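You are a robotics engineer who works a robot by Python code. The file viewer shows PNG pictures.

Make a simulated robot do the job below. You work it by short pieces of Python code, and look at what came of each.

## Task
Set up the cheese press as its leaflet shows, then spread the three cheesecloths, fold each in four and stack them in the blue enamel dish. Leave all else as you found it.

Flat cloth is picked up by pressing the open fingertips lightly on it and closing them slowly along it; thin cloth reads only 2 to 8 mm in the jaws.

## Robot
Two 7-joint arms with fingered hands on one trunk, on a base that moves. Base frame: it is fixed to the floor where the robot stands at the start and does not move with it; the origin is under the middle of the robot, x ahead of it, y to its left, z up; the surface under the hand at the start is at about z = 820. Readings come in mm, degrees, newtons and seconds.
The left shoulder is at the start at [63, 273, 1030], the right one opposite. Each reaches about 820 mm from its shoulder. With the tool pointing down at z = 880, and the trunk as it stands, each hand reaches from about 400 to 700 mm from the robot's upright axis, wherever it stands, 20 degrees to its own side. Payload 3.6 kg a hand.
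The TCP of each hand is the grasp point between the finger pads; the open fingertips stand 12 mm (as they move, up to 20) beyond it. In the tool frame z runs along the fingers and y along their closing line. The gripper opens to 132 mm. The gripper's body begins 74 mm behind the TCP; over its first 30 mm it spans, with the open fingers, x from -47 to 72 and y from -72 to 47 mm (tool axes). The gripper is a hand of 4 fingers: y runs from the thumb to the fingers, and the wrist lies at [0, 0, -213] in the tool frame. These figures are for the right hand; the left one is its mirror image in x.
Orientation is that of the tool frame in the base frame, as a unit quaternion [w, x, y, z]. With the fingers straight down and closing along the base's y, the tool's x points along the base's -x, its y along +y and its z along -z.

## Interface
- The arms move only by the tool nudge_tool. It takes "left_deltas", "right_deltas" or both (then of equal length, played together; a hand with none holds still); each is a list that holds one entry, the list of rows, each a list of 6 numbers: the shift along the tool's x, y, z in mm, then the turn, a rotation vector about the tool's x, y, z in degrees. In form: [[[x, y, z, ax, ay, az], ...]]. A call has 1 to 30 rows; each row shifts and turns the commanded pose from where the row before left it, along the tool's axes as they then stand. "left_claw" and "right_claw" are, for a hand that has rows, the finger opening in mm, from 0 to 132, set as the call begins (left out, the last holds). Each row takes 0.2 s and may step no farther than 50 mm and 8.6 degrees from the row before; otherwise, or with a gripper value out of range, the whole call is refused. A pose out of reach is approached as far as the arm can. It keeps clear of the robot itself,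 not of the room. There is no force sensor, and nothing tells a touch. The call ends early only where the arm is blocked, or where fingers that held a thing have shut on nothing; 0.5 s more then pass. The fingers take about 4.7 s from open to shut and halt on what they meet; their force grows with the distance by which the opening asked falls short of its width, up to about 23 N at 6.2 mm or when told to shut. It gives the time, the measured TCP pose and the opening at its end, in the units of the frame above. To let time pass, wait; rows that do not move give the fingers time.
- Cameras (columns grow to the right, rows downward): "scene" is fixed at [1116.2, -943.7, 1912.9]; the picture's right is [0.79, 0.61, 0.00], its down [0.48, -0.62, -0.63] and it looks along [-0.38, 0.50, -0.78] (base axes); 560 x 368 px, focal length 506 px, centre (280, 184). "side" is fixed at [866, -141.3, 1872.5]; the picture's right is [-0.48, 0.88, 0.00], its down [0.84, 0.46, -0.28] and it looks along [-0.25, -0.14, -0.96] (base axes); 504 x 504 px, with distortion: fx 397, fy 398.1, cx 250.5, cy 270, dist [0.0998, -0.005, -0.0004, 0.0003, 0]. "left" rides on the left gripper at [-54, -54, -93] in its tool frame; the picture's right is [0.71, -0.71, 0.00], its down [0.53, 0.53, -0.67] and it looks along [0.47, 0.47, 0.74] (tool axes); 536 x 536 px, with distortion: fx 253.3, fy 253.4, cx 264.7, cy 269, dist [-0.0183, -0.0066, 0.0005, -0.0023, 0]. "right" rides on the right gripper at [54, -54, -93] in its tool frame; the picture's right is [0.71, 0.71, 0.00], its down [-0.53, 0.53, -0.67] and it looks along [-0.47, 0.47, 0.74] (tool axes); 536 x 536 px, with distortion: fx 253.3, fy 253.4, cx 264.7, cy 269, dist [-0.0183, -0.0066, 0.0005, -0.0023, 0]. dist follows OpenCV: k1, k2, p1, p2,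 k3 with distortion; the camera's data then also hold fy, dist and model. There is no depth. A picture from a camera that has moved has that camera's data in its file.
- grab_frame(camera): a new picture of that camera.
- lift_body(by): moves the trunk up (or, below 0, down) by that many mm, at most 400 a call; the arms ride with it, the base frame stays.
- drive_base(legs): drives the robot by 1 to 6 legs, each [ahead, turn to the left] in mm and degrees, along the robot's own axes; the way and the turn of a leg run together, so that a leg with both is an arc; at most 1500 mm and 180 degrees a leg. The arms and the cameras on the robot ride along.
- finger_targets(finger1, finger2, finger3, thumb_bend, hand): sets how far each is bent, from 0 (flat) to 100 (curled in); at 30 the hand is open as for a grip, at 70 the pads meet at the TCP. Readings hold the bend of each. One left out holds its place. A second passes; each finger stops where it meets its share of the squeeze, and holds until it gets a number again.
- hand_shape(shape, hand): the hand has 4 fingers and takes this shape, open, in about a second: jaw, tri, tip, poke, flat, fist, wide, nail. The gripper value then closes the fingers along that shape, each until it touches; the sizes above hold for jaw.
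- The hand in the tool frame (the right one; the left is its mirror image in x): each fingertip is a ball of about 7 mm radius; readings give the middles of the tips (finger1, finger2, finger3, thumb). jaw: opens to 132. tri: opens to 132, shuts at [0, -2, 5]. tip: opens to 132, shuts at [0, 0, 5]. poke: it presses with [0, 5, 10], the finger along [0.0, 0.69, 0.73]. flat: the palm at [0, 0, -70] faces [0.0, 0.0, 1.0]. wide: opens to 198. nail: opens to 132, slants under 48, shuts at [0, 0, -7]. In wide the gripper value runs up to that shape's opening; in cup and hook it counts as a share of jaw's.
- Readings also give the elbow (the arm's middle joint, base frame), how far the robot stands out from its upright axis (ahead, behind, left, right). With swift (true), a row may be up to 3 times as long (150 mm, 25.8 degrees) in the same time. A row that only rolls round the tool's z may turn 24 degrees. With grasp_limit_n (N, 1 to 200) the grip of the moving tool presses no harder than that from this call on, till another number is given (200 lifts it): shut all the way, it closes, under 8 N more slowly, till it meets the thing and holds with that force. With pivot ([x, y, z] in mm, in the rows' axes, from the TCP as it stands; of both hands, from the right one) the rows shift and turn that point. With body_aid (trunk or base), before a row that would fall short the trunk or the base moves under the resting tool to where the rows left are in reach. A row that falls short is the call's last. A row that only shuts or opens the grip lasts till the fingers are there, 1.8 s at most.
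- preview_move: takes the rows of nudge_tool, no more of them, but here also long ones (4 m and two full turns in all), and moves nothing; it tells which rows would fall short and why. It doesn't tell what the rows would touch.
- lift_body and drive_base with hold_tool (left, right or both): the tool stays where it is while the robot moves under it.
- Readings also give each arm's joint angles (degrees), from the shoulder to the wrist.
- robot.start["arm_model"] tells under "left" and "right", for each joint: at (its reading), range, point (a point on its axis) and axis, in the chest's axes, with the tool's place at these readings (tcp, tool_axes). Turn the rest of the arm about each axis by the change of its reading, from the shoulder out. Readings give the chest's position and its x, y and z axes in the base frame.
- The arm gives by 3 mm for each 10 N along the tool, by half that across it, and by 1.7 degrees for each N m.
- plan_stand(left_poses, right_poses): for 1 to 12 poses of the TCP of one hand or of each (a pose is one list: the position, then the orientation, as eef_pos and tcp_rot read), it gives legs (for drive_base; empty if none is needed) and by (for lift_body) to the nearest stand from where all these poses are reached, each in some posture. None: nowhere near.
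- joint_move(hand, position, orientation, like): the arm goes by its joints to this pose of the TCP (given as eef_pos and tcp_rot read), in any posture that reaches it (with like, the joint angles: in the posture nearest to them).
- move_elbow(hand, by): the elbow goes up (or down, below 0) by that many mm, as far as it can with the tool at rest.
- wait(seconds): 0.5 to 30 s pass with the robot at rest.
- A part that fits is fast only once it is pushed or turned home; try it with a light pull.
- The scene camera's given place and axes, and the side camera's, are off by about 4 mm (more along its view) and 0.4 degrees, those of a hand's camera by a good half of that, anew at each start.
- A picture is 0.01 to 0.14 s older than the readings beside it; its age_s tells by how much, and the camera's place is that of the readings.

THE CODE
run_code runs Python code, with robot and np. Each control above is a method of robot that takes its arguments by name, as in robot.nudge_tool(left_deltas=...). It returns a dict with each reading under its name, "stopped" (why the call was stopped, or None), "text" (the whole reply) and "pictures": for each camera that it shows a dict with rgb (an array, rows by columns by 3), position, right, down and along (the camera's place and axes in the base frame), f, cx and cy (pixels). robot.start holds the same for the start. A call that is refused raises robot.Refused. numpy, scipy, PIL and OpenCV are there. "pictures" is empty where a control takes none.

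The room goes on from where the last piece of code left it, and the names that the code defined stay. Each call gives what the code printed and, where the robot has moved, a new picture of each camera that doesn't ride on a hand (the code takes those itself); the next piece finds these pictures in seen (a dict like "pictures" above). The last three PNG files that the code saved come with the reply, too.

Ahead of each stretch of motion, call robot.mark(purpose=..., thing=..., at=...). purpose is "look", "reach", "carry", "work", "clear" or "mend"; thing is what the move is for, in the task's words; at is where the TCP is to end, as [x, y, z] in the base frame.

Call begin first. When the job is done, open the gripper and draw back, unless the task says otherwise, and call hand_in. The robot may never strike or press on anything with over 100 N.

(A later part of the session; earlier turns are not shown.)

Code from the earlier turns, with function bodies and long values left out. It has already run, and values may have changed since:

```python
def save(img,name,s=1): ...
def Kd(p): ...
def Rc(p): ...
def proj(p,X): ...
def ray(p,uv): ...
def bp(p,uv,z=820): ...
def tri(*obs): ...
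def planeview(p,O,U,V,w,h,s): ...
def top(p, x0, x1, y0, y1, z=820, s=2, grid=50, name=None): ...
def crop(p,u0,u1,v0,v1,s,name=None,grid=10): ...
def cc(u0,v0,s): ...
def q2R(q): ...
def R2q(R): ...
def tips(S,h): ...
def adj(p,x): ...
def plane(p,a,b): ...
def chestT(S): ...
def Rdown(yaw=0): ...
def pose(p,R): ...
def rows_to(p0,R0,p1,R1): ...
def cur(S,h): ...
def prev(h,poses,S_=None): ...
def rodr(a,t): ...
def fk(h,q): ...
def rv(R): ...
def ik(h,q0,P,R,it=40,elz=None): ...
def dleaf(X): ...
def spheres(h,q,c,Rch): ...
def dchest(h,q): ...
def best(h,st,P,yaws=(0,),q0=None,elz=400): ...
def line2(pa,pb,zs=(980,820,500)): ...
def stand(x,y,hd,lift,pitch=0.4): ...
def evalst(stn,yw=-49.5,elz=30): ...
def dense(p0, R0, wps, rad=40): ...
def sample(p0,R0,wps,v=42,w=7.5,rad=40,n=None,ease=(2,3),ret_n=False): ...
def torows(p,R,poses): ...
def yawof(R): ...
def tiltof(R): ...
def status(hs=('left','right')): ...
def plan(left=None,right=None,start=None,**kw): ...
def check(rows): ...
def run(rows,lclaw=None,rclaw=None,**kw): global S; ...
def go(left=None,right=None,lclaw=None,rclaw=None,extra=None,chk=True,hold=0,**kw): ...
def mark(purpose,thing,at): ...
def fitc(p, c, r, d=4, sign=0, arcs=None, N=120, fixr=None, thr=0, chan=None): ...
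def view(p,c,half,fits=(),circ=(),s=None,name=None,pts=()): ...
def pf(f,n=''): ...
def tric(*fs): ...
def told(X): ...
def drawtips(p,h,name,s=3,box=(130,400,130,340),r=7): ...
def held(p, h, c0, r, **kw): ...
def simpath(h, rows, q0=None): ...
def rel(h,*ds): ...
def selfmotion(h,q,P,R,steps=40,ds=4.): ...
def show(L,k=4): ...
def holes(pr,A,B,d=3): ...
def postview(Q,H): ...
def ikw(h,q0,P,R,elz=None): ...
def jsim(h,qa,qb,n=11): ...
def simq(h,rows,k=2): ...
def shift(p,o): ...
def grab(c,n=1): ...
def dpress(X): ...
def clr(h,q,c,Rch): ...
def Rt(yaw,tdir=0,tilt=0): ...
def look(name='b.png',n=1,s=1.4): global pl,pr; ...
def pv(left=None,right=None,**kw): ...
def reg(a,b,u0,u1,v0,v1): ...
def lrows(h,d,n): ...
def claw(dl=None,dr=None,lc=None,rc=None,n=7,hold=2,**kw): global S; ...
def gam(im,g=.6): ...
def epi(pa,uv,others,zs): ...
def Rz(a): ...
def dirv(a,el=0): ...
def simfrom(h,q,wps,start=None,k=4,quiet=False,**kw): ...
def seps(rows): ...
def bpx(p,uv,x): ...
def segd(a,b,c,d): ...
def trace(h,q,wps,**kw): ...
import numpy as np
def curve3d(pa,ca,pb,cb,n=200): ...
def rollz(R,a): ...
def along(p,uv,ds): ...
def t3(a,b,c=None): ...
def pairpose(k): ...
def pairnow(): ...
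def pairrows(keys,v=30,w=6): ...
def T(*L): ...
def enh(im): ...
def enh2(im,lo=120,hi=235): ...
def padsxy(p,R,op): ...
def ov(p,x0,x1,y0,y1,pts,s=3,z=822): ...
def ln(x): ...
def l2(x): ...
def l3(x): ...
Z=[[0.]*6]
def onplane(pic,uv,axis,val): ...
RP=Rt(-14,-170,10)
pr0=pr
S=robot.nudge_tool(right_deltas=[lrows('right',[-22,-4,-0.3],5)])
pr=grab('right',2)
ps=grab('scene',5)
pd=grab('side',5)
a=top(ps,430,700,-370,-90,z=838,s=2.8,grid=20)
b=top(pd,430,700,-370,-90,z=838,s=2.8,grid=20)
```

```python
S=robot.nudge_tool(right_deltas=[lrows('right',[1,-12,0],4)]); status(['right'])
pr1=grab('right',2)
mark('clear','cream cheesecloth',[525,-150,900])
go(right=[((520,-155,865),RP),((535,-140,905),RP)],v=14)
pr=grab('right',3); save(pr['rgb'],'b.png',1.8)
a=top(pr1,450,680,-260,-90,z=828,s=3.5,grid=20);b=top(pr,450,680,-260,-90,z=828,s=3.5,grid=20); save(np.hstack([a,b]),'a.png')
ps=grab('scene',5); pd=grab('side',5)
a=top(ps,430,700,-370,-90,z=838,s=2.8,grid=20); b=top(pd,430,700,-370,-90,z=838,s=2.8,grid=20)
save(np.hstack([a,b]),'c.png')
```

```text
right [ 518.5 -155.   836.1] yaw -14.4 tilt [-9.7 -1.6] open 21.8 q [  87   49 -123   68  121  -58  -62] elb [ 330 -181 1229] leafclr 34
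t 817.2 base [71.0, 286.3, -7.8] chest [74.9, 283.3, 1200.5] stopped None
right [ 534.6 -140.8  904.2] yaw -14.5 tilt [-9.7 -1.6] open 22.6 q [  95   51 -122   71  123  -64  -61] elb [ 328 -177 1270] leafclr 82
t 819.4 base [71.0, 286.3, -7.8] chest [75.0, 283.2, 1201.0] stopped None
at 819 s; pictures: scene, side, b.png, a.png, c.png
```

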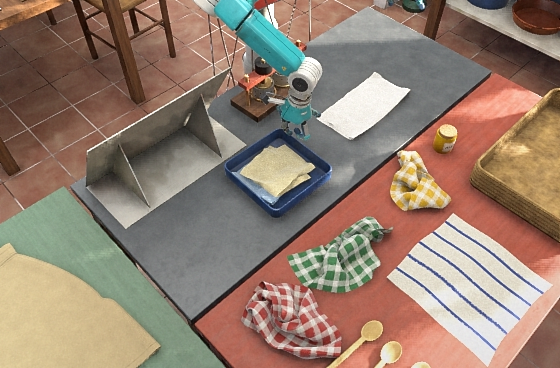

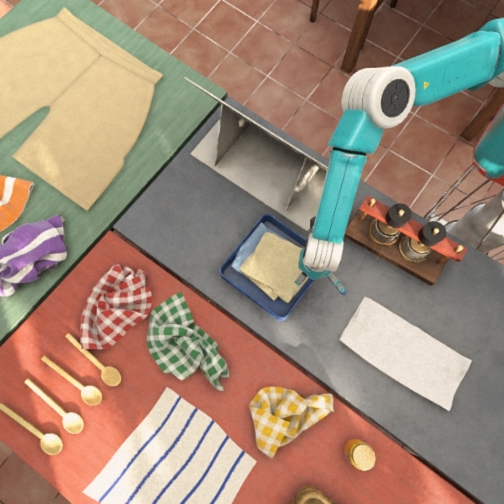

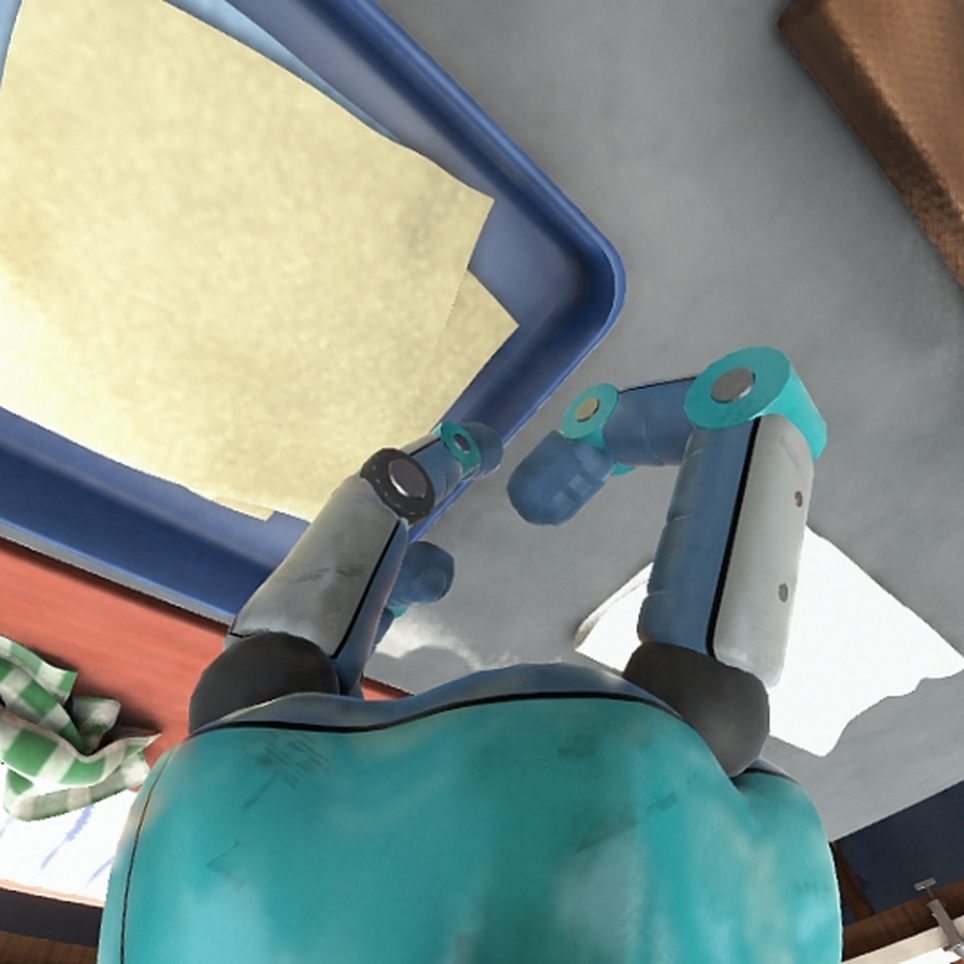

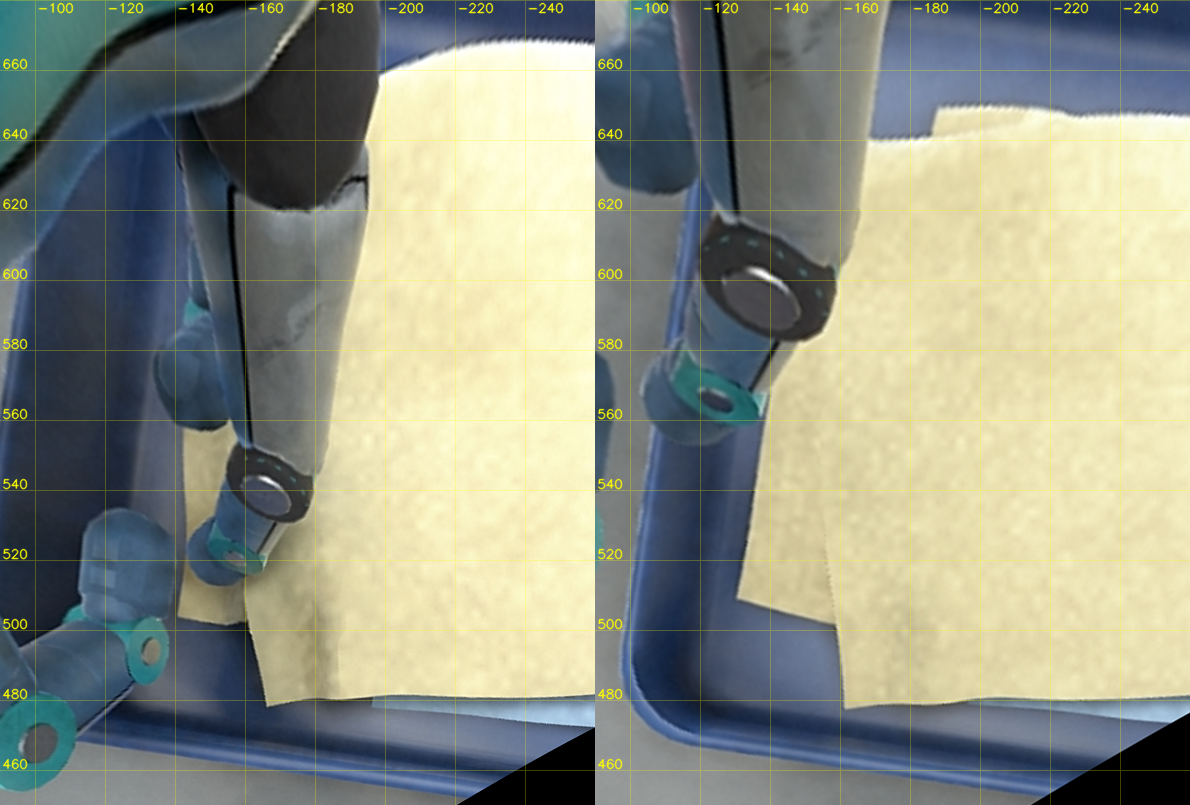

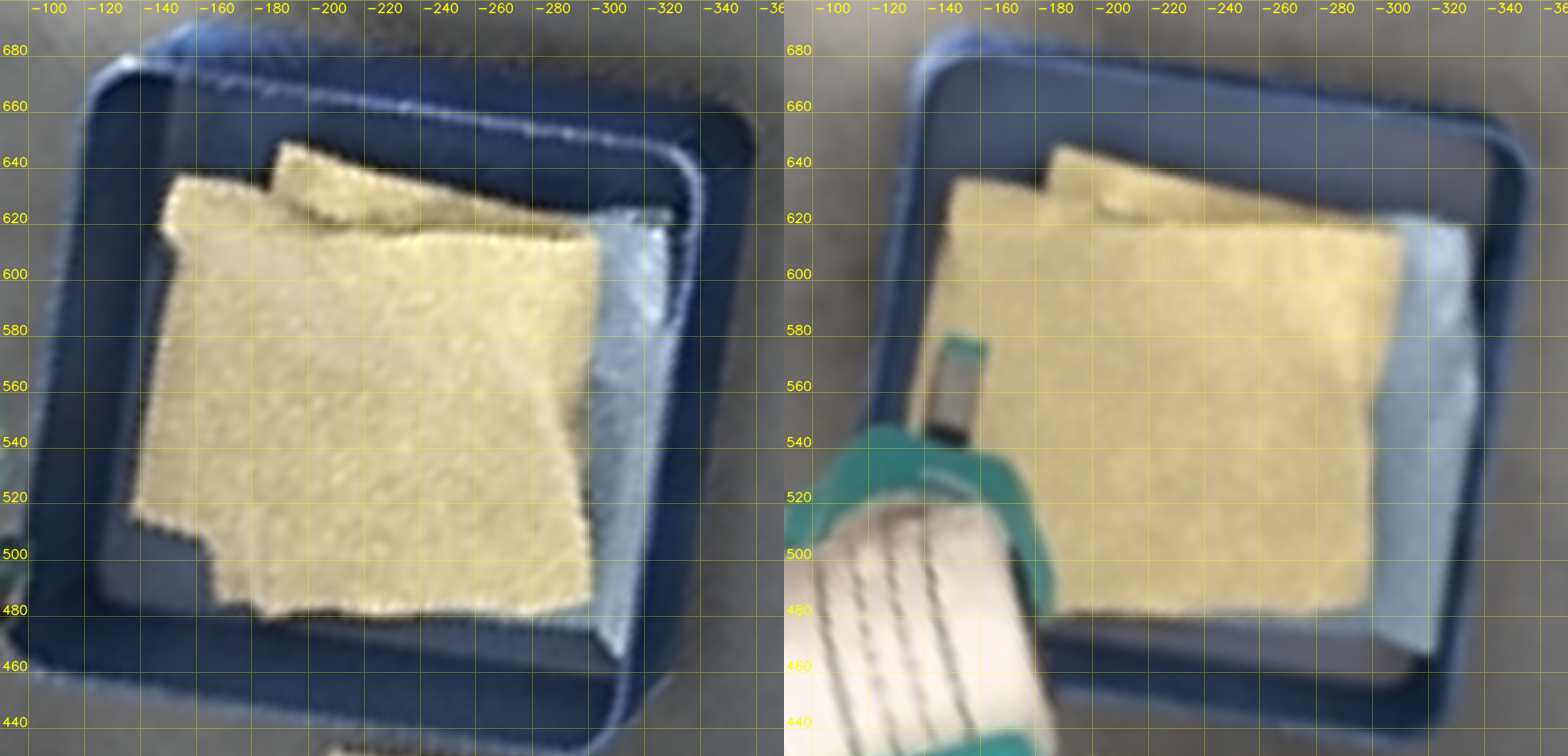

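```python
a=top(ps,480,720,-20,350,z=823,s=2.1,grid=20); b=top(pd,480,720,-20,350,z=823,s=2.1,grid=20)
save(np.hstack([a,b]),'a.png')
mark('reach','white cheesecloth',[600,168,870])
S=robot.hand_shape(shape='tip',hand='right'); status(['right'])
r=pv(right=[((560,-20,925),Rt(-9,-170,5)),((598,165,905),Rdown(-4.8)),((600,168,872),Rdown(-4.8))],v=24)
simq('right',r['right'],3)
run(r,rclaw=50); status(['right']); print(S['right_fingertips'])
look(n=2)
b=top(pr,500,720,-10,340,z=824,s=3,grid=20,name='c.png')
```

```text
right [ 534.6 -141.   904.2] yaw -14.5 tilt [-9.6 -1.6] open 132.0 q [  95   51 -122   71  123  -64  -61] elb [ 328 -177 1270] leafclr 82
t 820.3 base [71.0, 286.3, -7.8] chest [75.0, 283.2, 1201.0] stopped None
17 every row is in reach
[ 536 -132  906] [  95   51 -122   71  123  -64  -60] [ 331 -174 1271] 84 0
[549 -71 916] [  98   46 -121   75  122  -62  -54] [ 344 -149 1281] 107 0
[563  -4 922] [ 100   40 -119   75  122  -60  -49] [ 360 -114 1285] 119 0
[577  63 916] [ 100   31 -118   71  122  -59  -45] [ 377  -70 1275] 127 0
[591 131 909] [ 100   21 -116   63  123  -60  -43] [ 388  -19 1257] 137 0
[600 167 878] [  96   13 -115   53  122  -60  -44] [ 390   18 1223] 141 0
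[600 168 872] [  95   12 -116   52  122  -59  -44] [ 390   20 1218] 142 0
right [600.  168.2 871.5] yaw -5.0 tilt [-0.1  0.1] open 49.8 q [  96   12 -116   53  123  -59  -44] elb [ 390   19 1220] leafclr 141
t 824.7 base [71.0, 286.3, -7.8] chest [74.8, 282.9, 1198.6] stopped None
[[96.1, 0.4, -9.8], [-0.1, 32.0, 4.9], [-92.2, 0.7, -4.7], [0.3, -30.2, 5.5]]
at 825 s; pictures: scene, side, a.png, b.png, c.png
```

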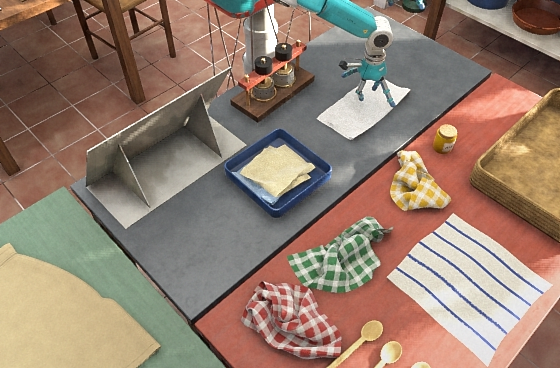

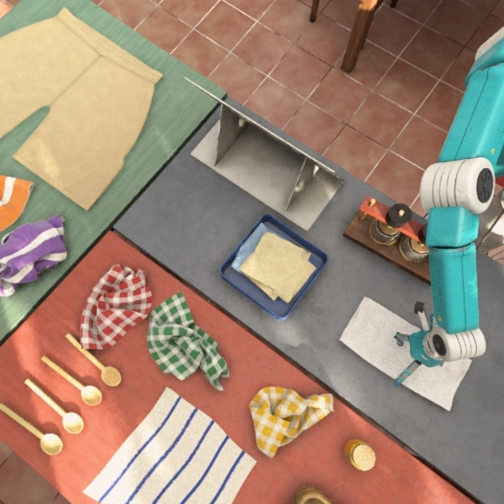

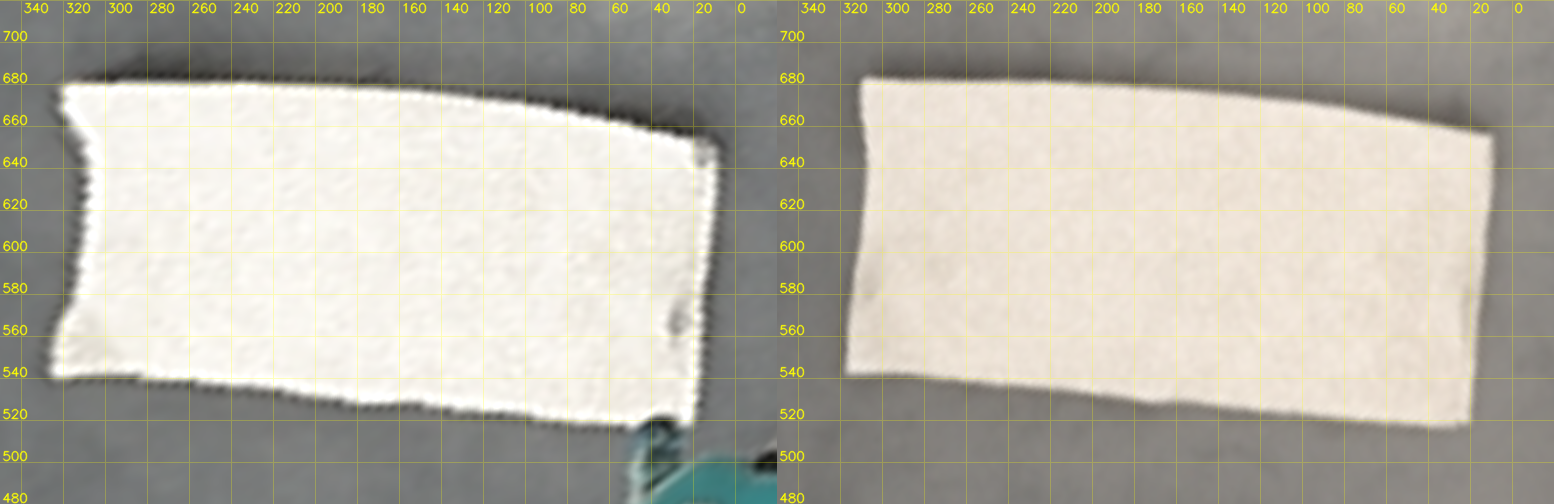

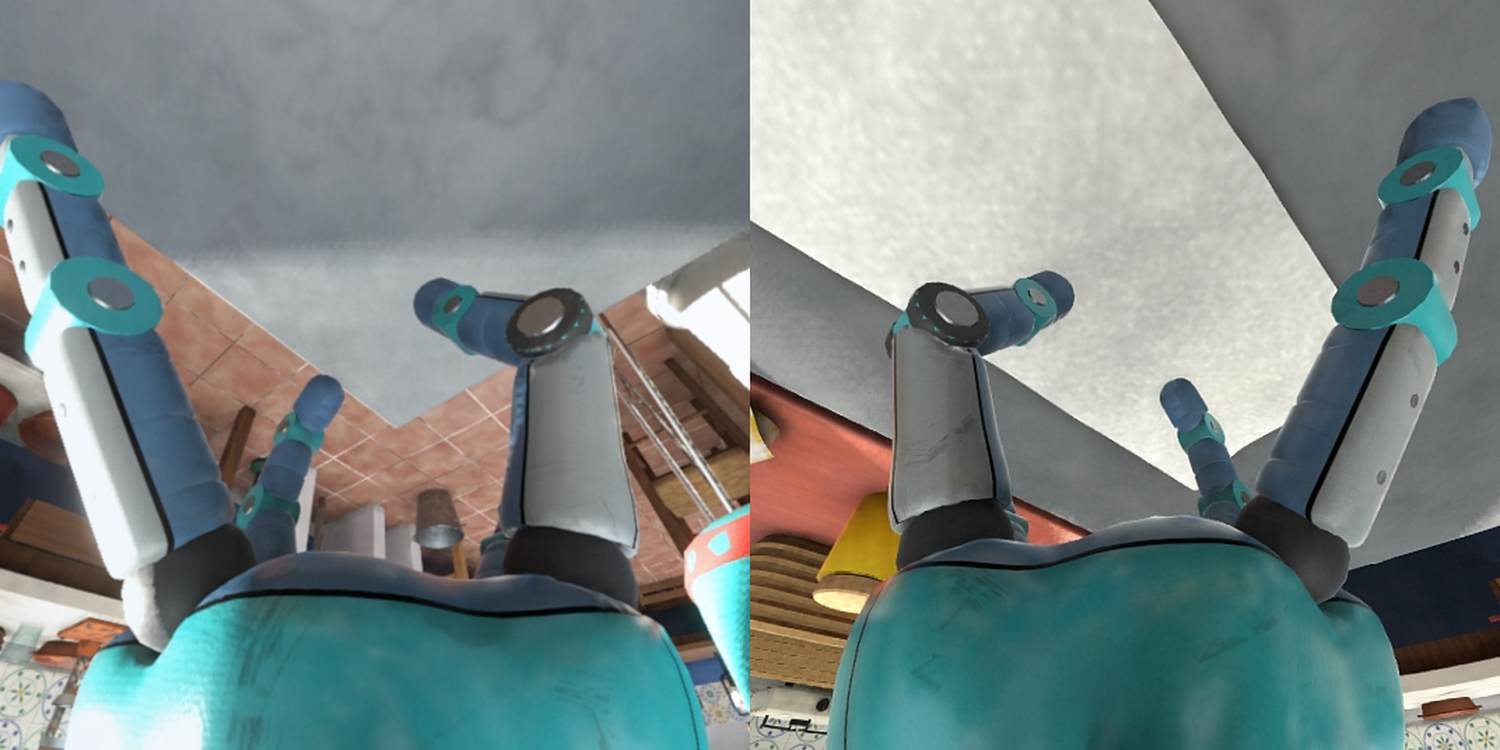

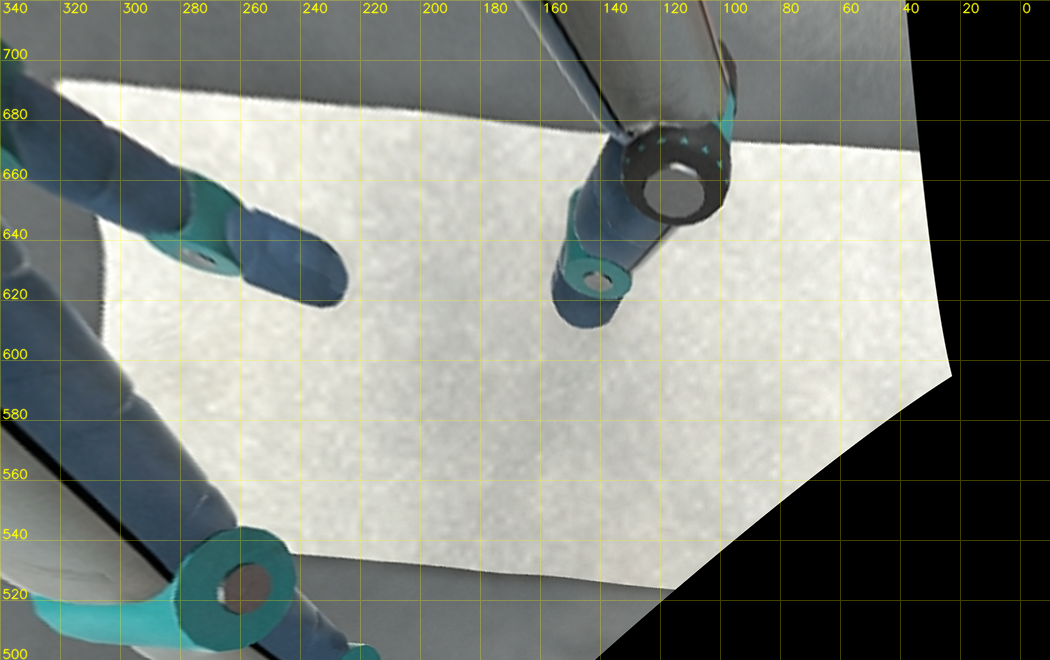

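```python
mark('work','white cheesecloth',[602,162,832])
go(right=[((602,162,850),Rdown(-4.8)),((602,162,831.5),Rdown(-4.8))],v=10)
print(tips(S,'right').round(1))
S=robot.nudge_tool(right_deltas=[Z*10],right_claw=0.); status(['right']); print(S['right_fingertips'])
look(n=2)
ps=grab('scene',4); pd=grab('side',4)
a=top(ps,480,720,-20,350,z=823,s=2.1,grid=20); b=top(pd,480,720,-20,350,z=823,s=2.1,grid=20)
save(np.hstack([a,b]),'a.png')
```

```text
right [602. 162. 833.] yaw -4.6 tilt [-0.2  0.1] open 50.1 q [  91   10 -116   46  121  -59  -47] elb [ 388   24 1186] leafclr 132
t 826.4 base [71.0, 286.3, -7.8] chest [74.6, 283.0, 1198.7] stopped None
[[506.3 170.1 843.2]
 [604.6 193.9 828.2]
 [694.  155.3 837.3]
 [599.3 131.9 827.4]]
right [602.3 162.7 834.3] yaw -4.6 tilt [-0.1  0.2] open 0.0 q [  91   10 -116   46  121  -59  -47] elb [ 388   24 1186] leafclr 132
t 831.0 base [71.0, 286.3, -7.8] chest [74.5, 283.1, 1198.6] stopped None
[[76.0, -0.4, 3.9], [0.0, 7.8, 6.0], [-77.4, 0.1, 3.0], [0.0, -5.8, 5.7]]
at 831 s; pictures: scene, side, b.png, a.png
```

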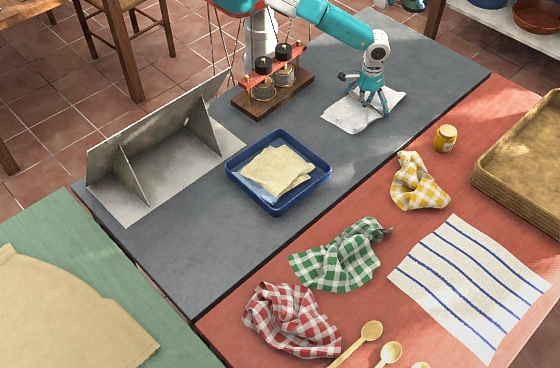

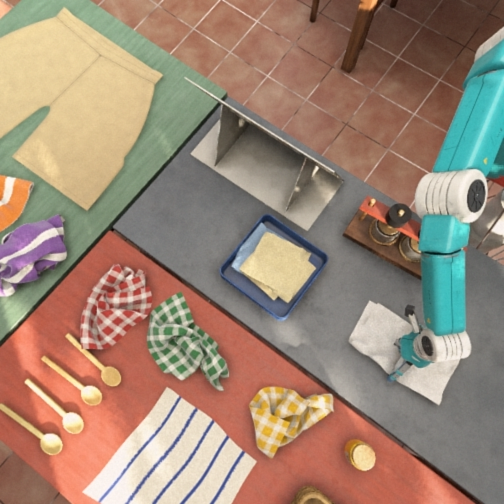

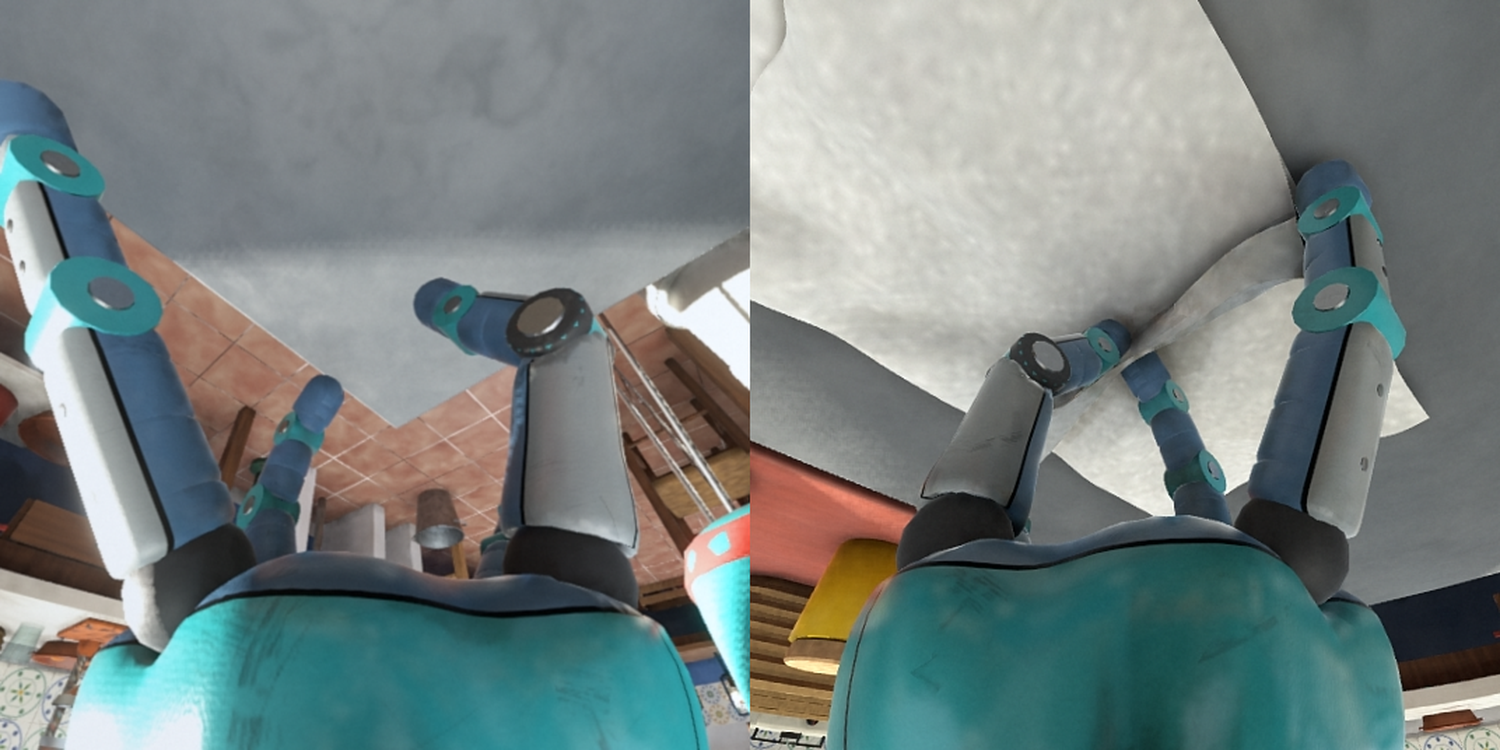

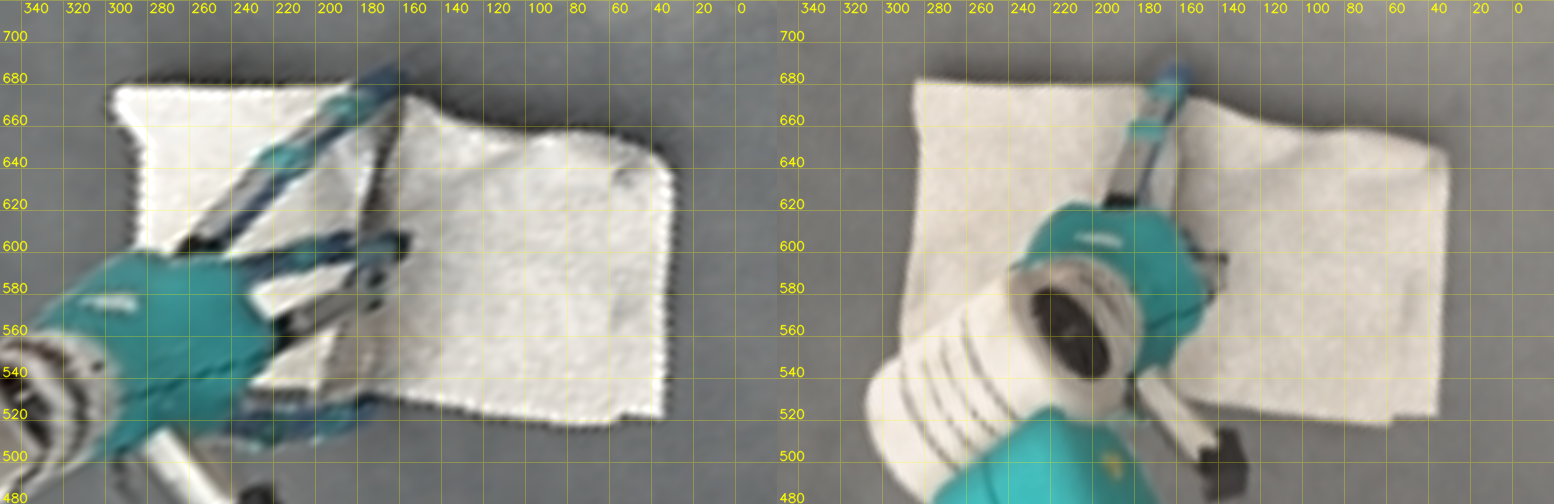

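```python
mark('carry','white cheesecloth',[580,20,1000])
r=pv(right=[((602,162,880),Rdown(-4.8)),((598,150,975),Rdown(-5)),((580,20,1003),Rdown(-7))],v=18)
simq('right',r['right'],4)
run(r); status(['right'])
look(n=2)
ps=grab('scene',4); pd=grab('side',4)
crop(ps,290,390,40,140,9,'a.png',grid=10); crop(pd,320,420,260,360,9,'c.png',grid=10)
```

```text
17 every row is in reach
[602 163 841] [  91   10 -115   47  121  -59  -47] [ 388   23 1190] 136 0
[601 158 909] [  99   16 -114   57  123  -62  -44] [ 389    4 1245] 145 0
[596 134 974] [ 106   24 -113   65  124  -65  -43] [ 380  -25 1294] 163 0
[586  66 993] [ 107   35 -114   74  123  -64  -45] [ 363  -79 1318] 165 0
[ 580   20 1003] [ 108   42 -116   78  123  -64  -48] [ 348 -112 1327] 166 0
right [ 579.5   20.5 1001.4] yaw -6.8 tilt [ 0.1 -0.5] open 0.0 q [ 109   42 -117   78  123  -63  -48] elb [ 348 -109 1333] leafclr 166
t 834.8 base [71.0, 286.3, -7.8] chest [74.7, 283.0, 1200.8] stopped None
at 836 s; pictures: scene, side, b.png, a.png, c.png
```

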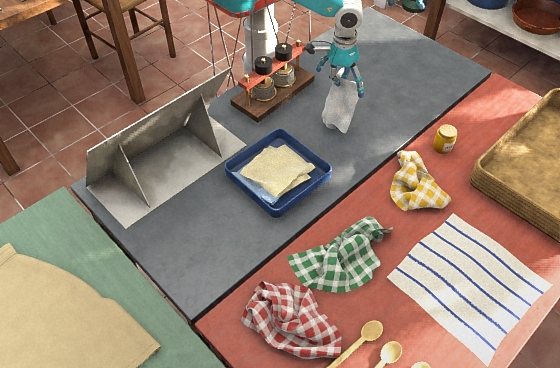

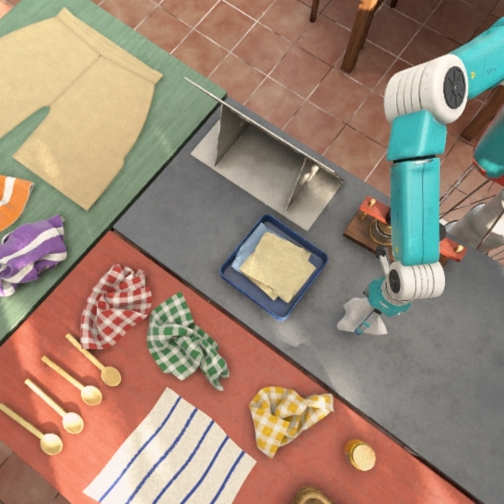

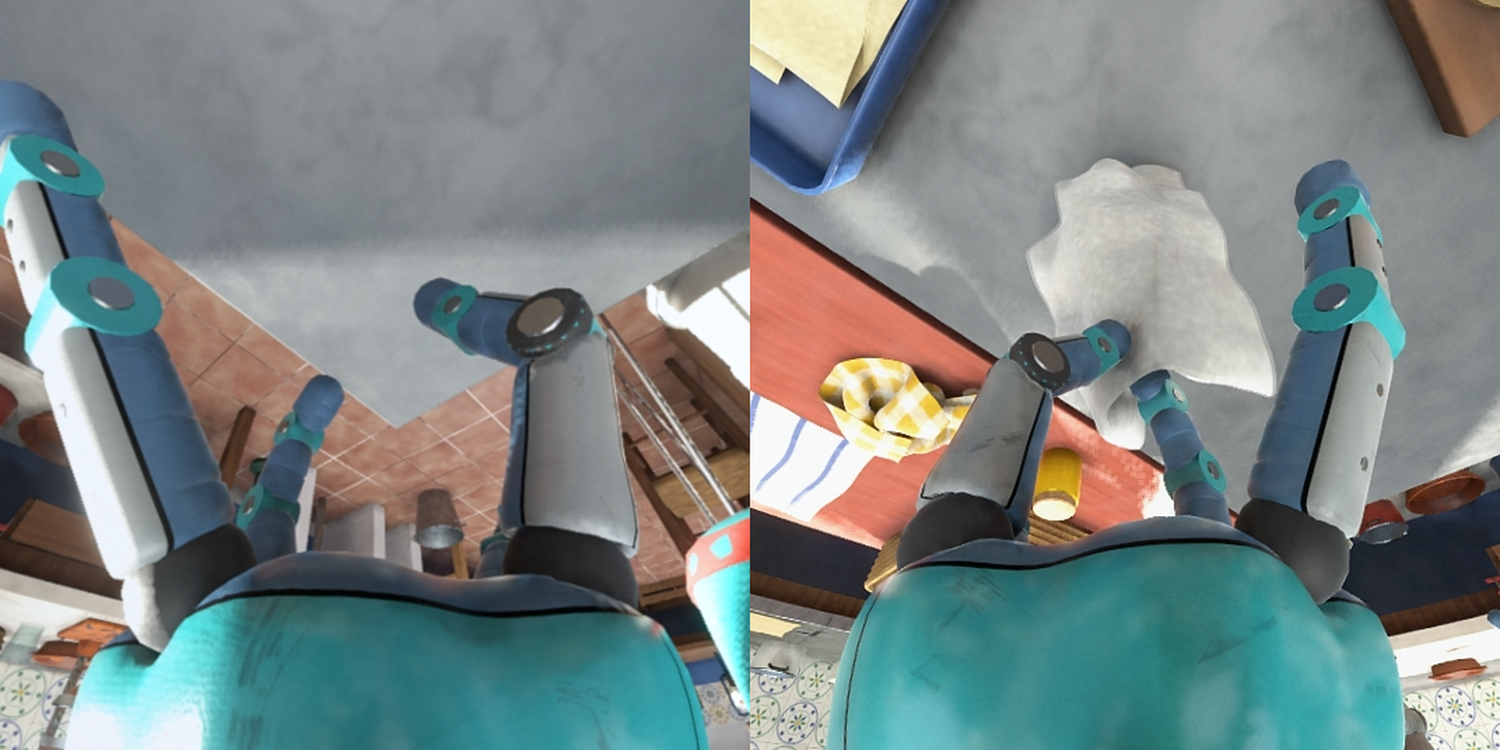

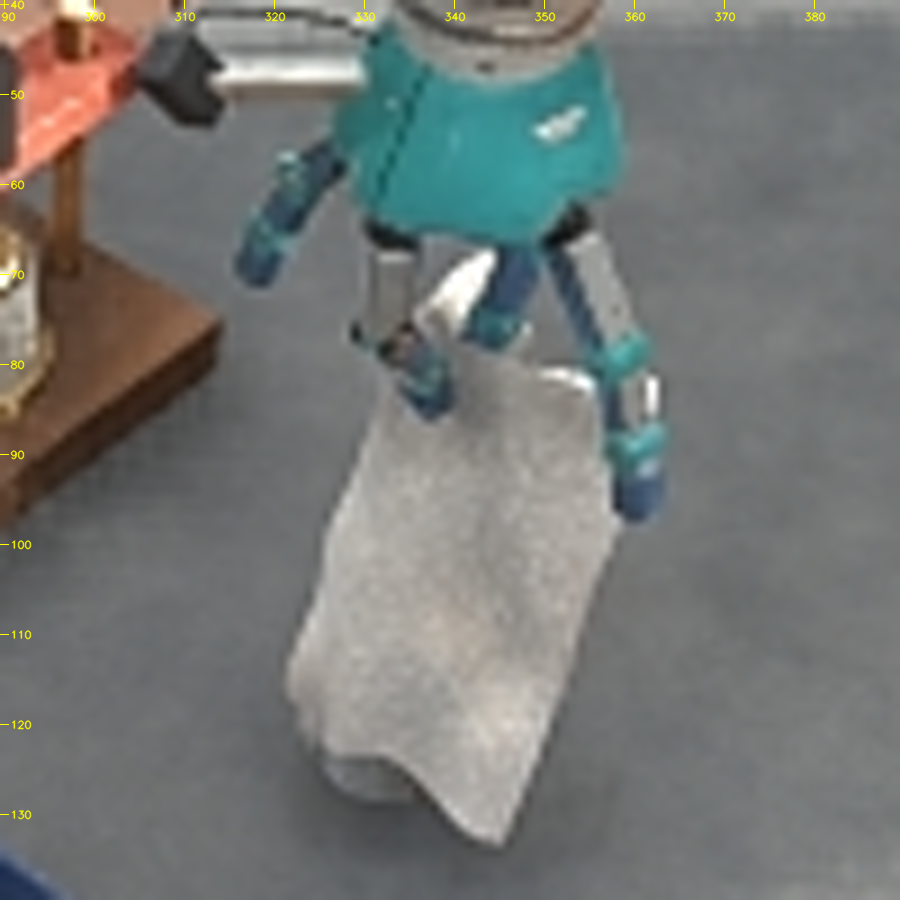

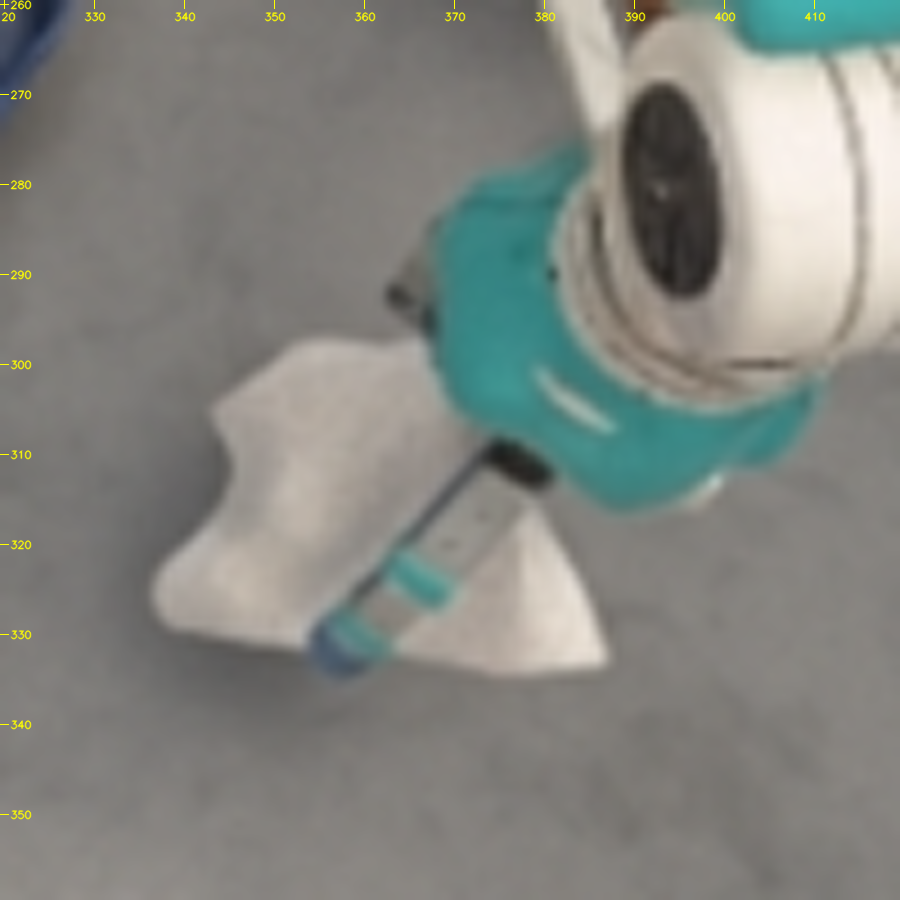

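```python
pr=grab('right',3); ps=grab('scene',4); pd=grab('side',4)
crop(pr,160,390,90,340,4,'b.png',grid=20)
crop(ps,300,380,60,140,11,'a.png',grid=10); crop(pd,325,410,275,350,11,'c.png',grid=10)
```

```text
at 836 s; pictures: b.png, a.png, c.png
```

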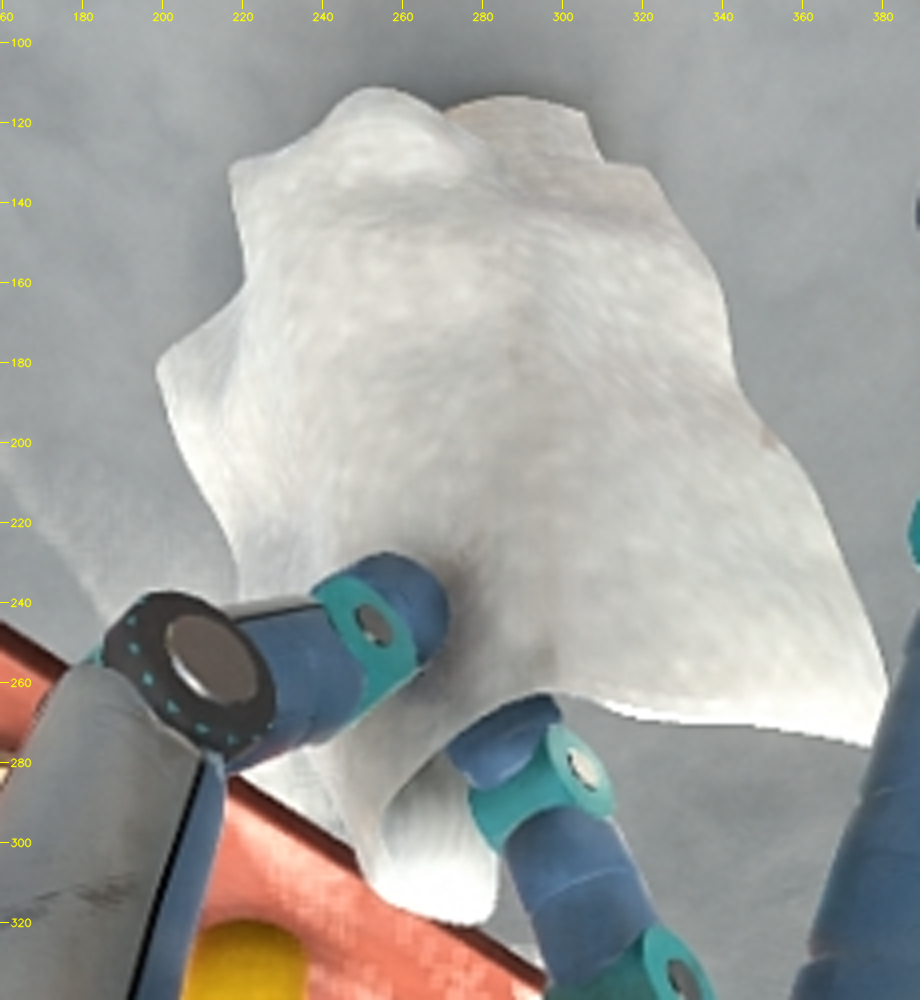

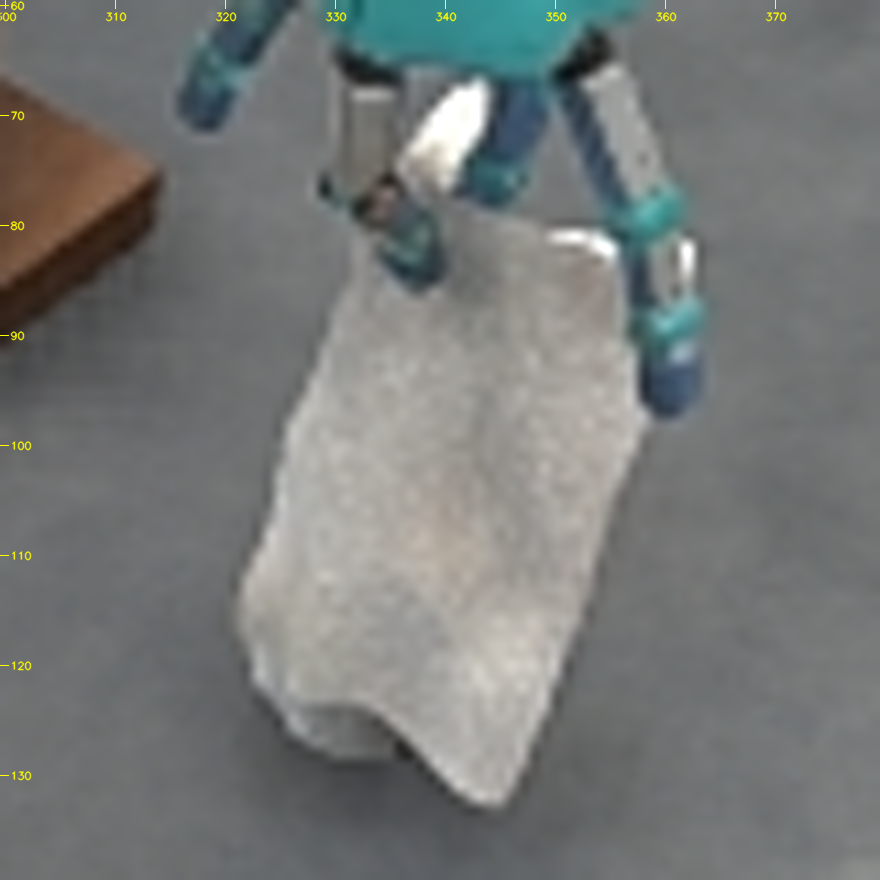

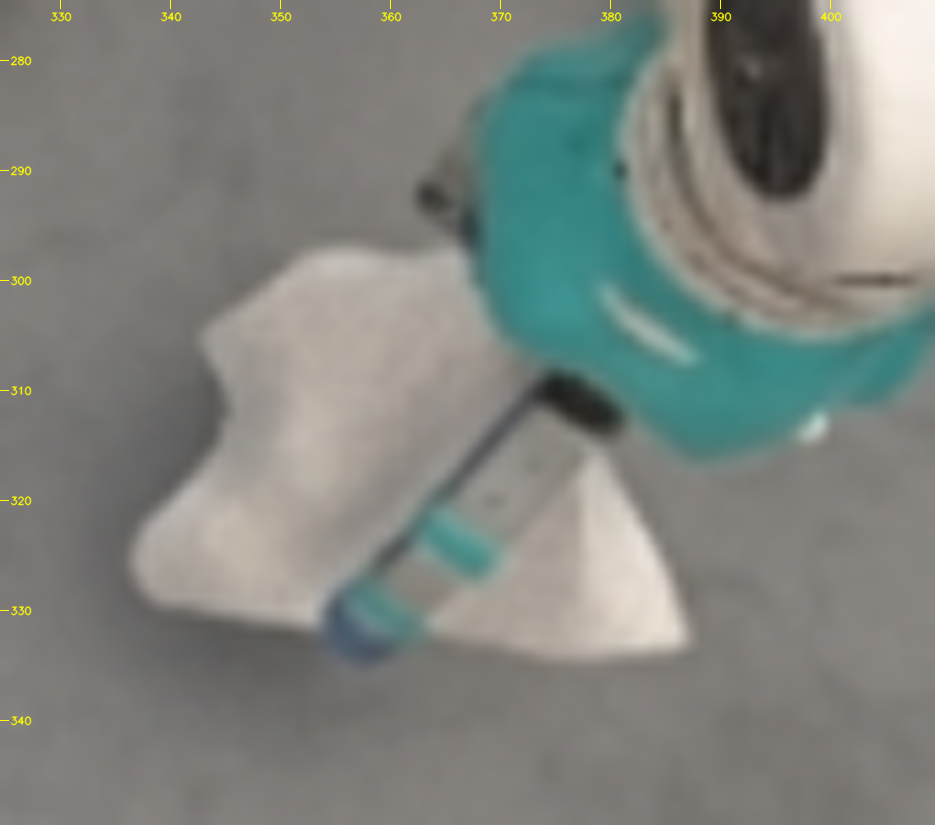

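```python
print('far bottom'); T((ps,(344.5,132.5)),(pd,(337,326)))
print('mid'); T((ps,(322,117)),(pd,(353,298)))
print('mid2'); T((ps,(326,123.5)),(pd,(343,305)))
print('far wing'); T((ps,(362,82)),(pd,(387,333)),(pr,(279,320)))
print('near wing'); T((ps,(343,66.5)),(pr,(381,276)))
print('near wing2'); T((pd,(398,314)),(pr,(381,276)))
for z in (840,860,880): print(z,np.round(bp(pr,(305,118),z)),np.round(bp(pr,(321,131),z)),np.round(bp(pr,(252,111),z)),np.round(bp(pr,(218,131),z)),np.round(bp(pr,(199,181),z)),np.round(bp(ps,(331,128.5),z)))
```

```text
far bottom
[638. -14. 864.] [[-0.7, -0.3], [-0.1, 0.9]]
mid
[555.  -9. 873.] [[-0.5, -0.2], [-0.1, 0.7]]
mid2
[582. -25. 874.] [[0.0, 0.0], [0.0, -0.0]]
far wing
[627.  71. 989.] [[-0.0, -0.1], [-0.5, 0.2], [1.1, 0.1]]
near wing
[554.  83. 998.] [[-0.2, 0.4], [1.3, 1.8]]
near wing2
[565.  85. 984.] [[4.7, -2.0], [-18.9, -2.0]]
840 [535.  30. 840.] [533.  49. 840.] [560. -10. 840.] [593. -26. 840.] [646. -16. 840.] [588.  -3. 840.]
860 [534.  26. 860.] [532.  43. 860.] [557. -12. 860.] [587. -26. 860.] [636. -17. 860.] [598. -21. 860.]
880 [532.  21. 880.] [531.  37. 880.] [554. -13. 880.] [581. -26. 880.] [626. -18. 880.] [608. -38. 880.]
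at 836 s; pictures: none, as the robot has not moved
```

```python
mark('carry','white cheesecloth',[559,-235,908])
r=pv(right=[((568,-50,977),Rdown(-8)),((564,-135,968),Rdown(-8)),((561,-198,927),Rdown(-8)),((558,-235,908),Rdown(-8))],v=14)
simq('right',r['right'],3)
```

```text
22 every row is in reach
[ 579   15 1000] [ 108   42 -117   78  123  -63  -49] [ 348 -112 1331] 163 0
[573 -21 987] [ 107   46 -119   80  122  -61  -51] [ 338 -134 1326] 150 0
[568 -61 977] [ 105   50 -120   80  121  -60  -55] [ 328 -157 1320] 126 0
[ 566 -102  971] [ 103   54 -120   78  121  -61  -60] [ 317 -176 1313] 107 0
[ 564 -142  960] [ 100   57 -120   75  121  -61  -66] [ 309 -191 1302] 101 0
[ 562 -178  940] [  96   58 -120   71  121  -60  -71] [ 305 -201 1285] 94 0
[ 560 -214  919] [  91   58 -119   65  122  -59  -78] [ 303 -209 1265] 75 0
[ 558 -235  908] [  89   58 -119   61  123  -59  -82] [ 302 -212 1254] 65 0
at 836 s; pictures: scene, side
```

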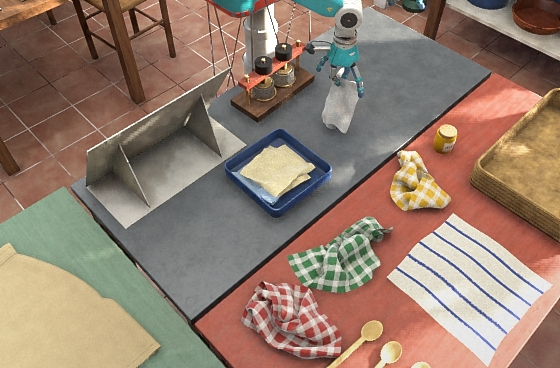

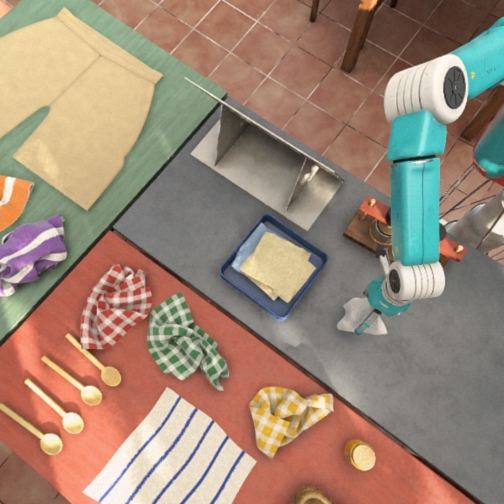

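```python
n=13
run({'right':r['right'][:n]}); status(['right'])
if S['right_elbow'][2]>1260:
    run({'right':r['right'][n:]}); status(['right'])
pr=grab('right',2); ps=grab('scene',4); pd=grab('side',4)
save(pr['rgb'],'b.png',1.7)
crop(ps,215,345,100,220,7.5,'a.png',grid=10); crop(pd,215,345,205,325,7.5,'c.png',grid=10)
```

```text
right [ 563.3 -142.4  959.7] yaw -8.1 tilt [-0.3  0. ] open 0.0 q [ 100   57 -120   75  121  -61  -66] elb [ 309 -191 1303] leafclr 100
t 839.4 base [71.0, 286.3, -7.8] chest [74.6, 283.0, 1201.3] stopped None
right [ 557.3 -235.2  907.1] yaw -8.1 tilt [-0.3  0. ] open 0.0 q [  89   58 -118   61  123  -60  -82] elb [ 301 -212 1254] leafclr 66
t 841.6 base [71.0, 286.3, -7.8] chest [74.8, 282.8, 1200.4] stopped None
at 842 s; pictures: scene, side, b.png, a.png, c.png
```

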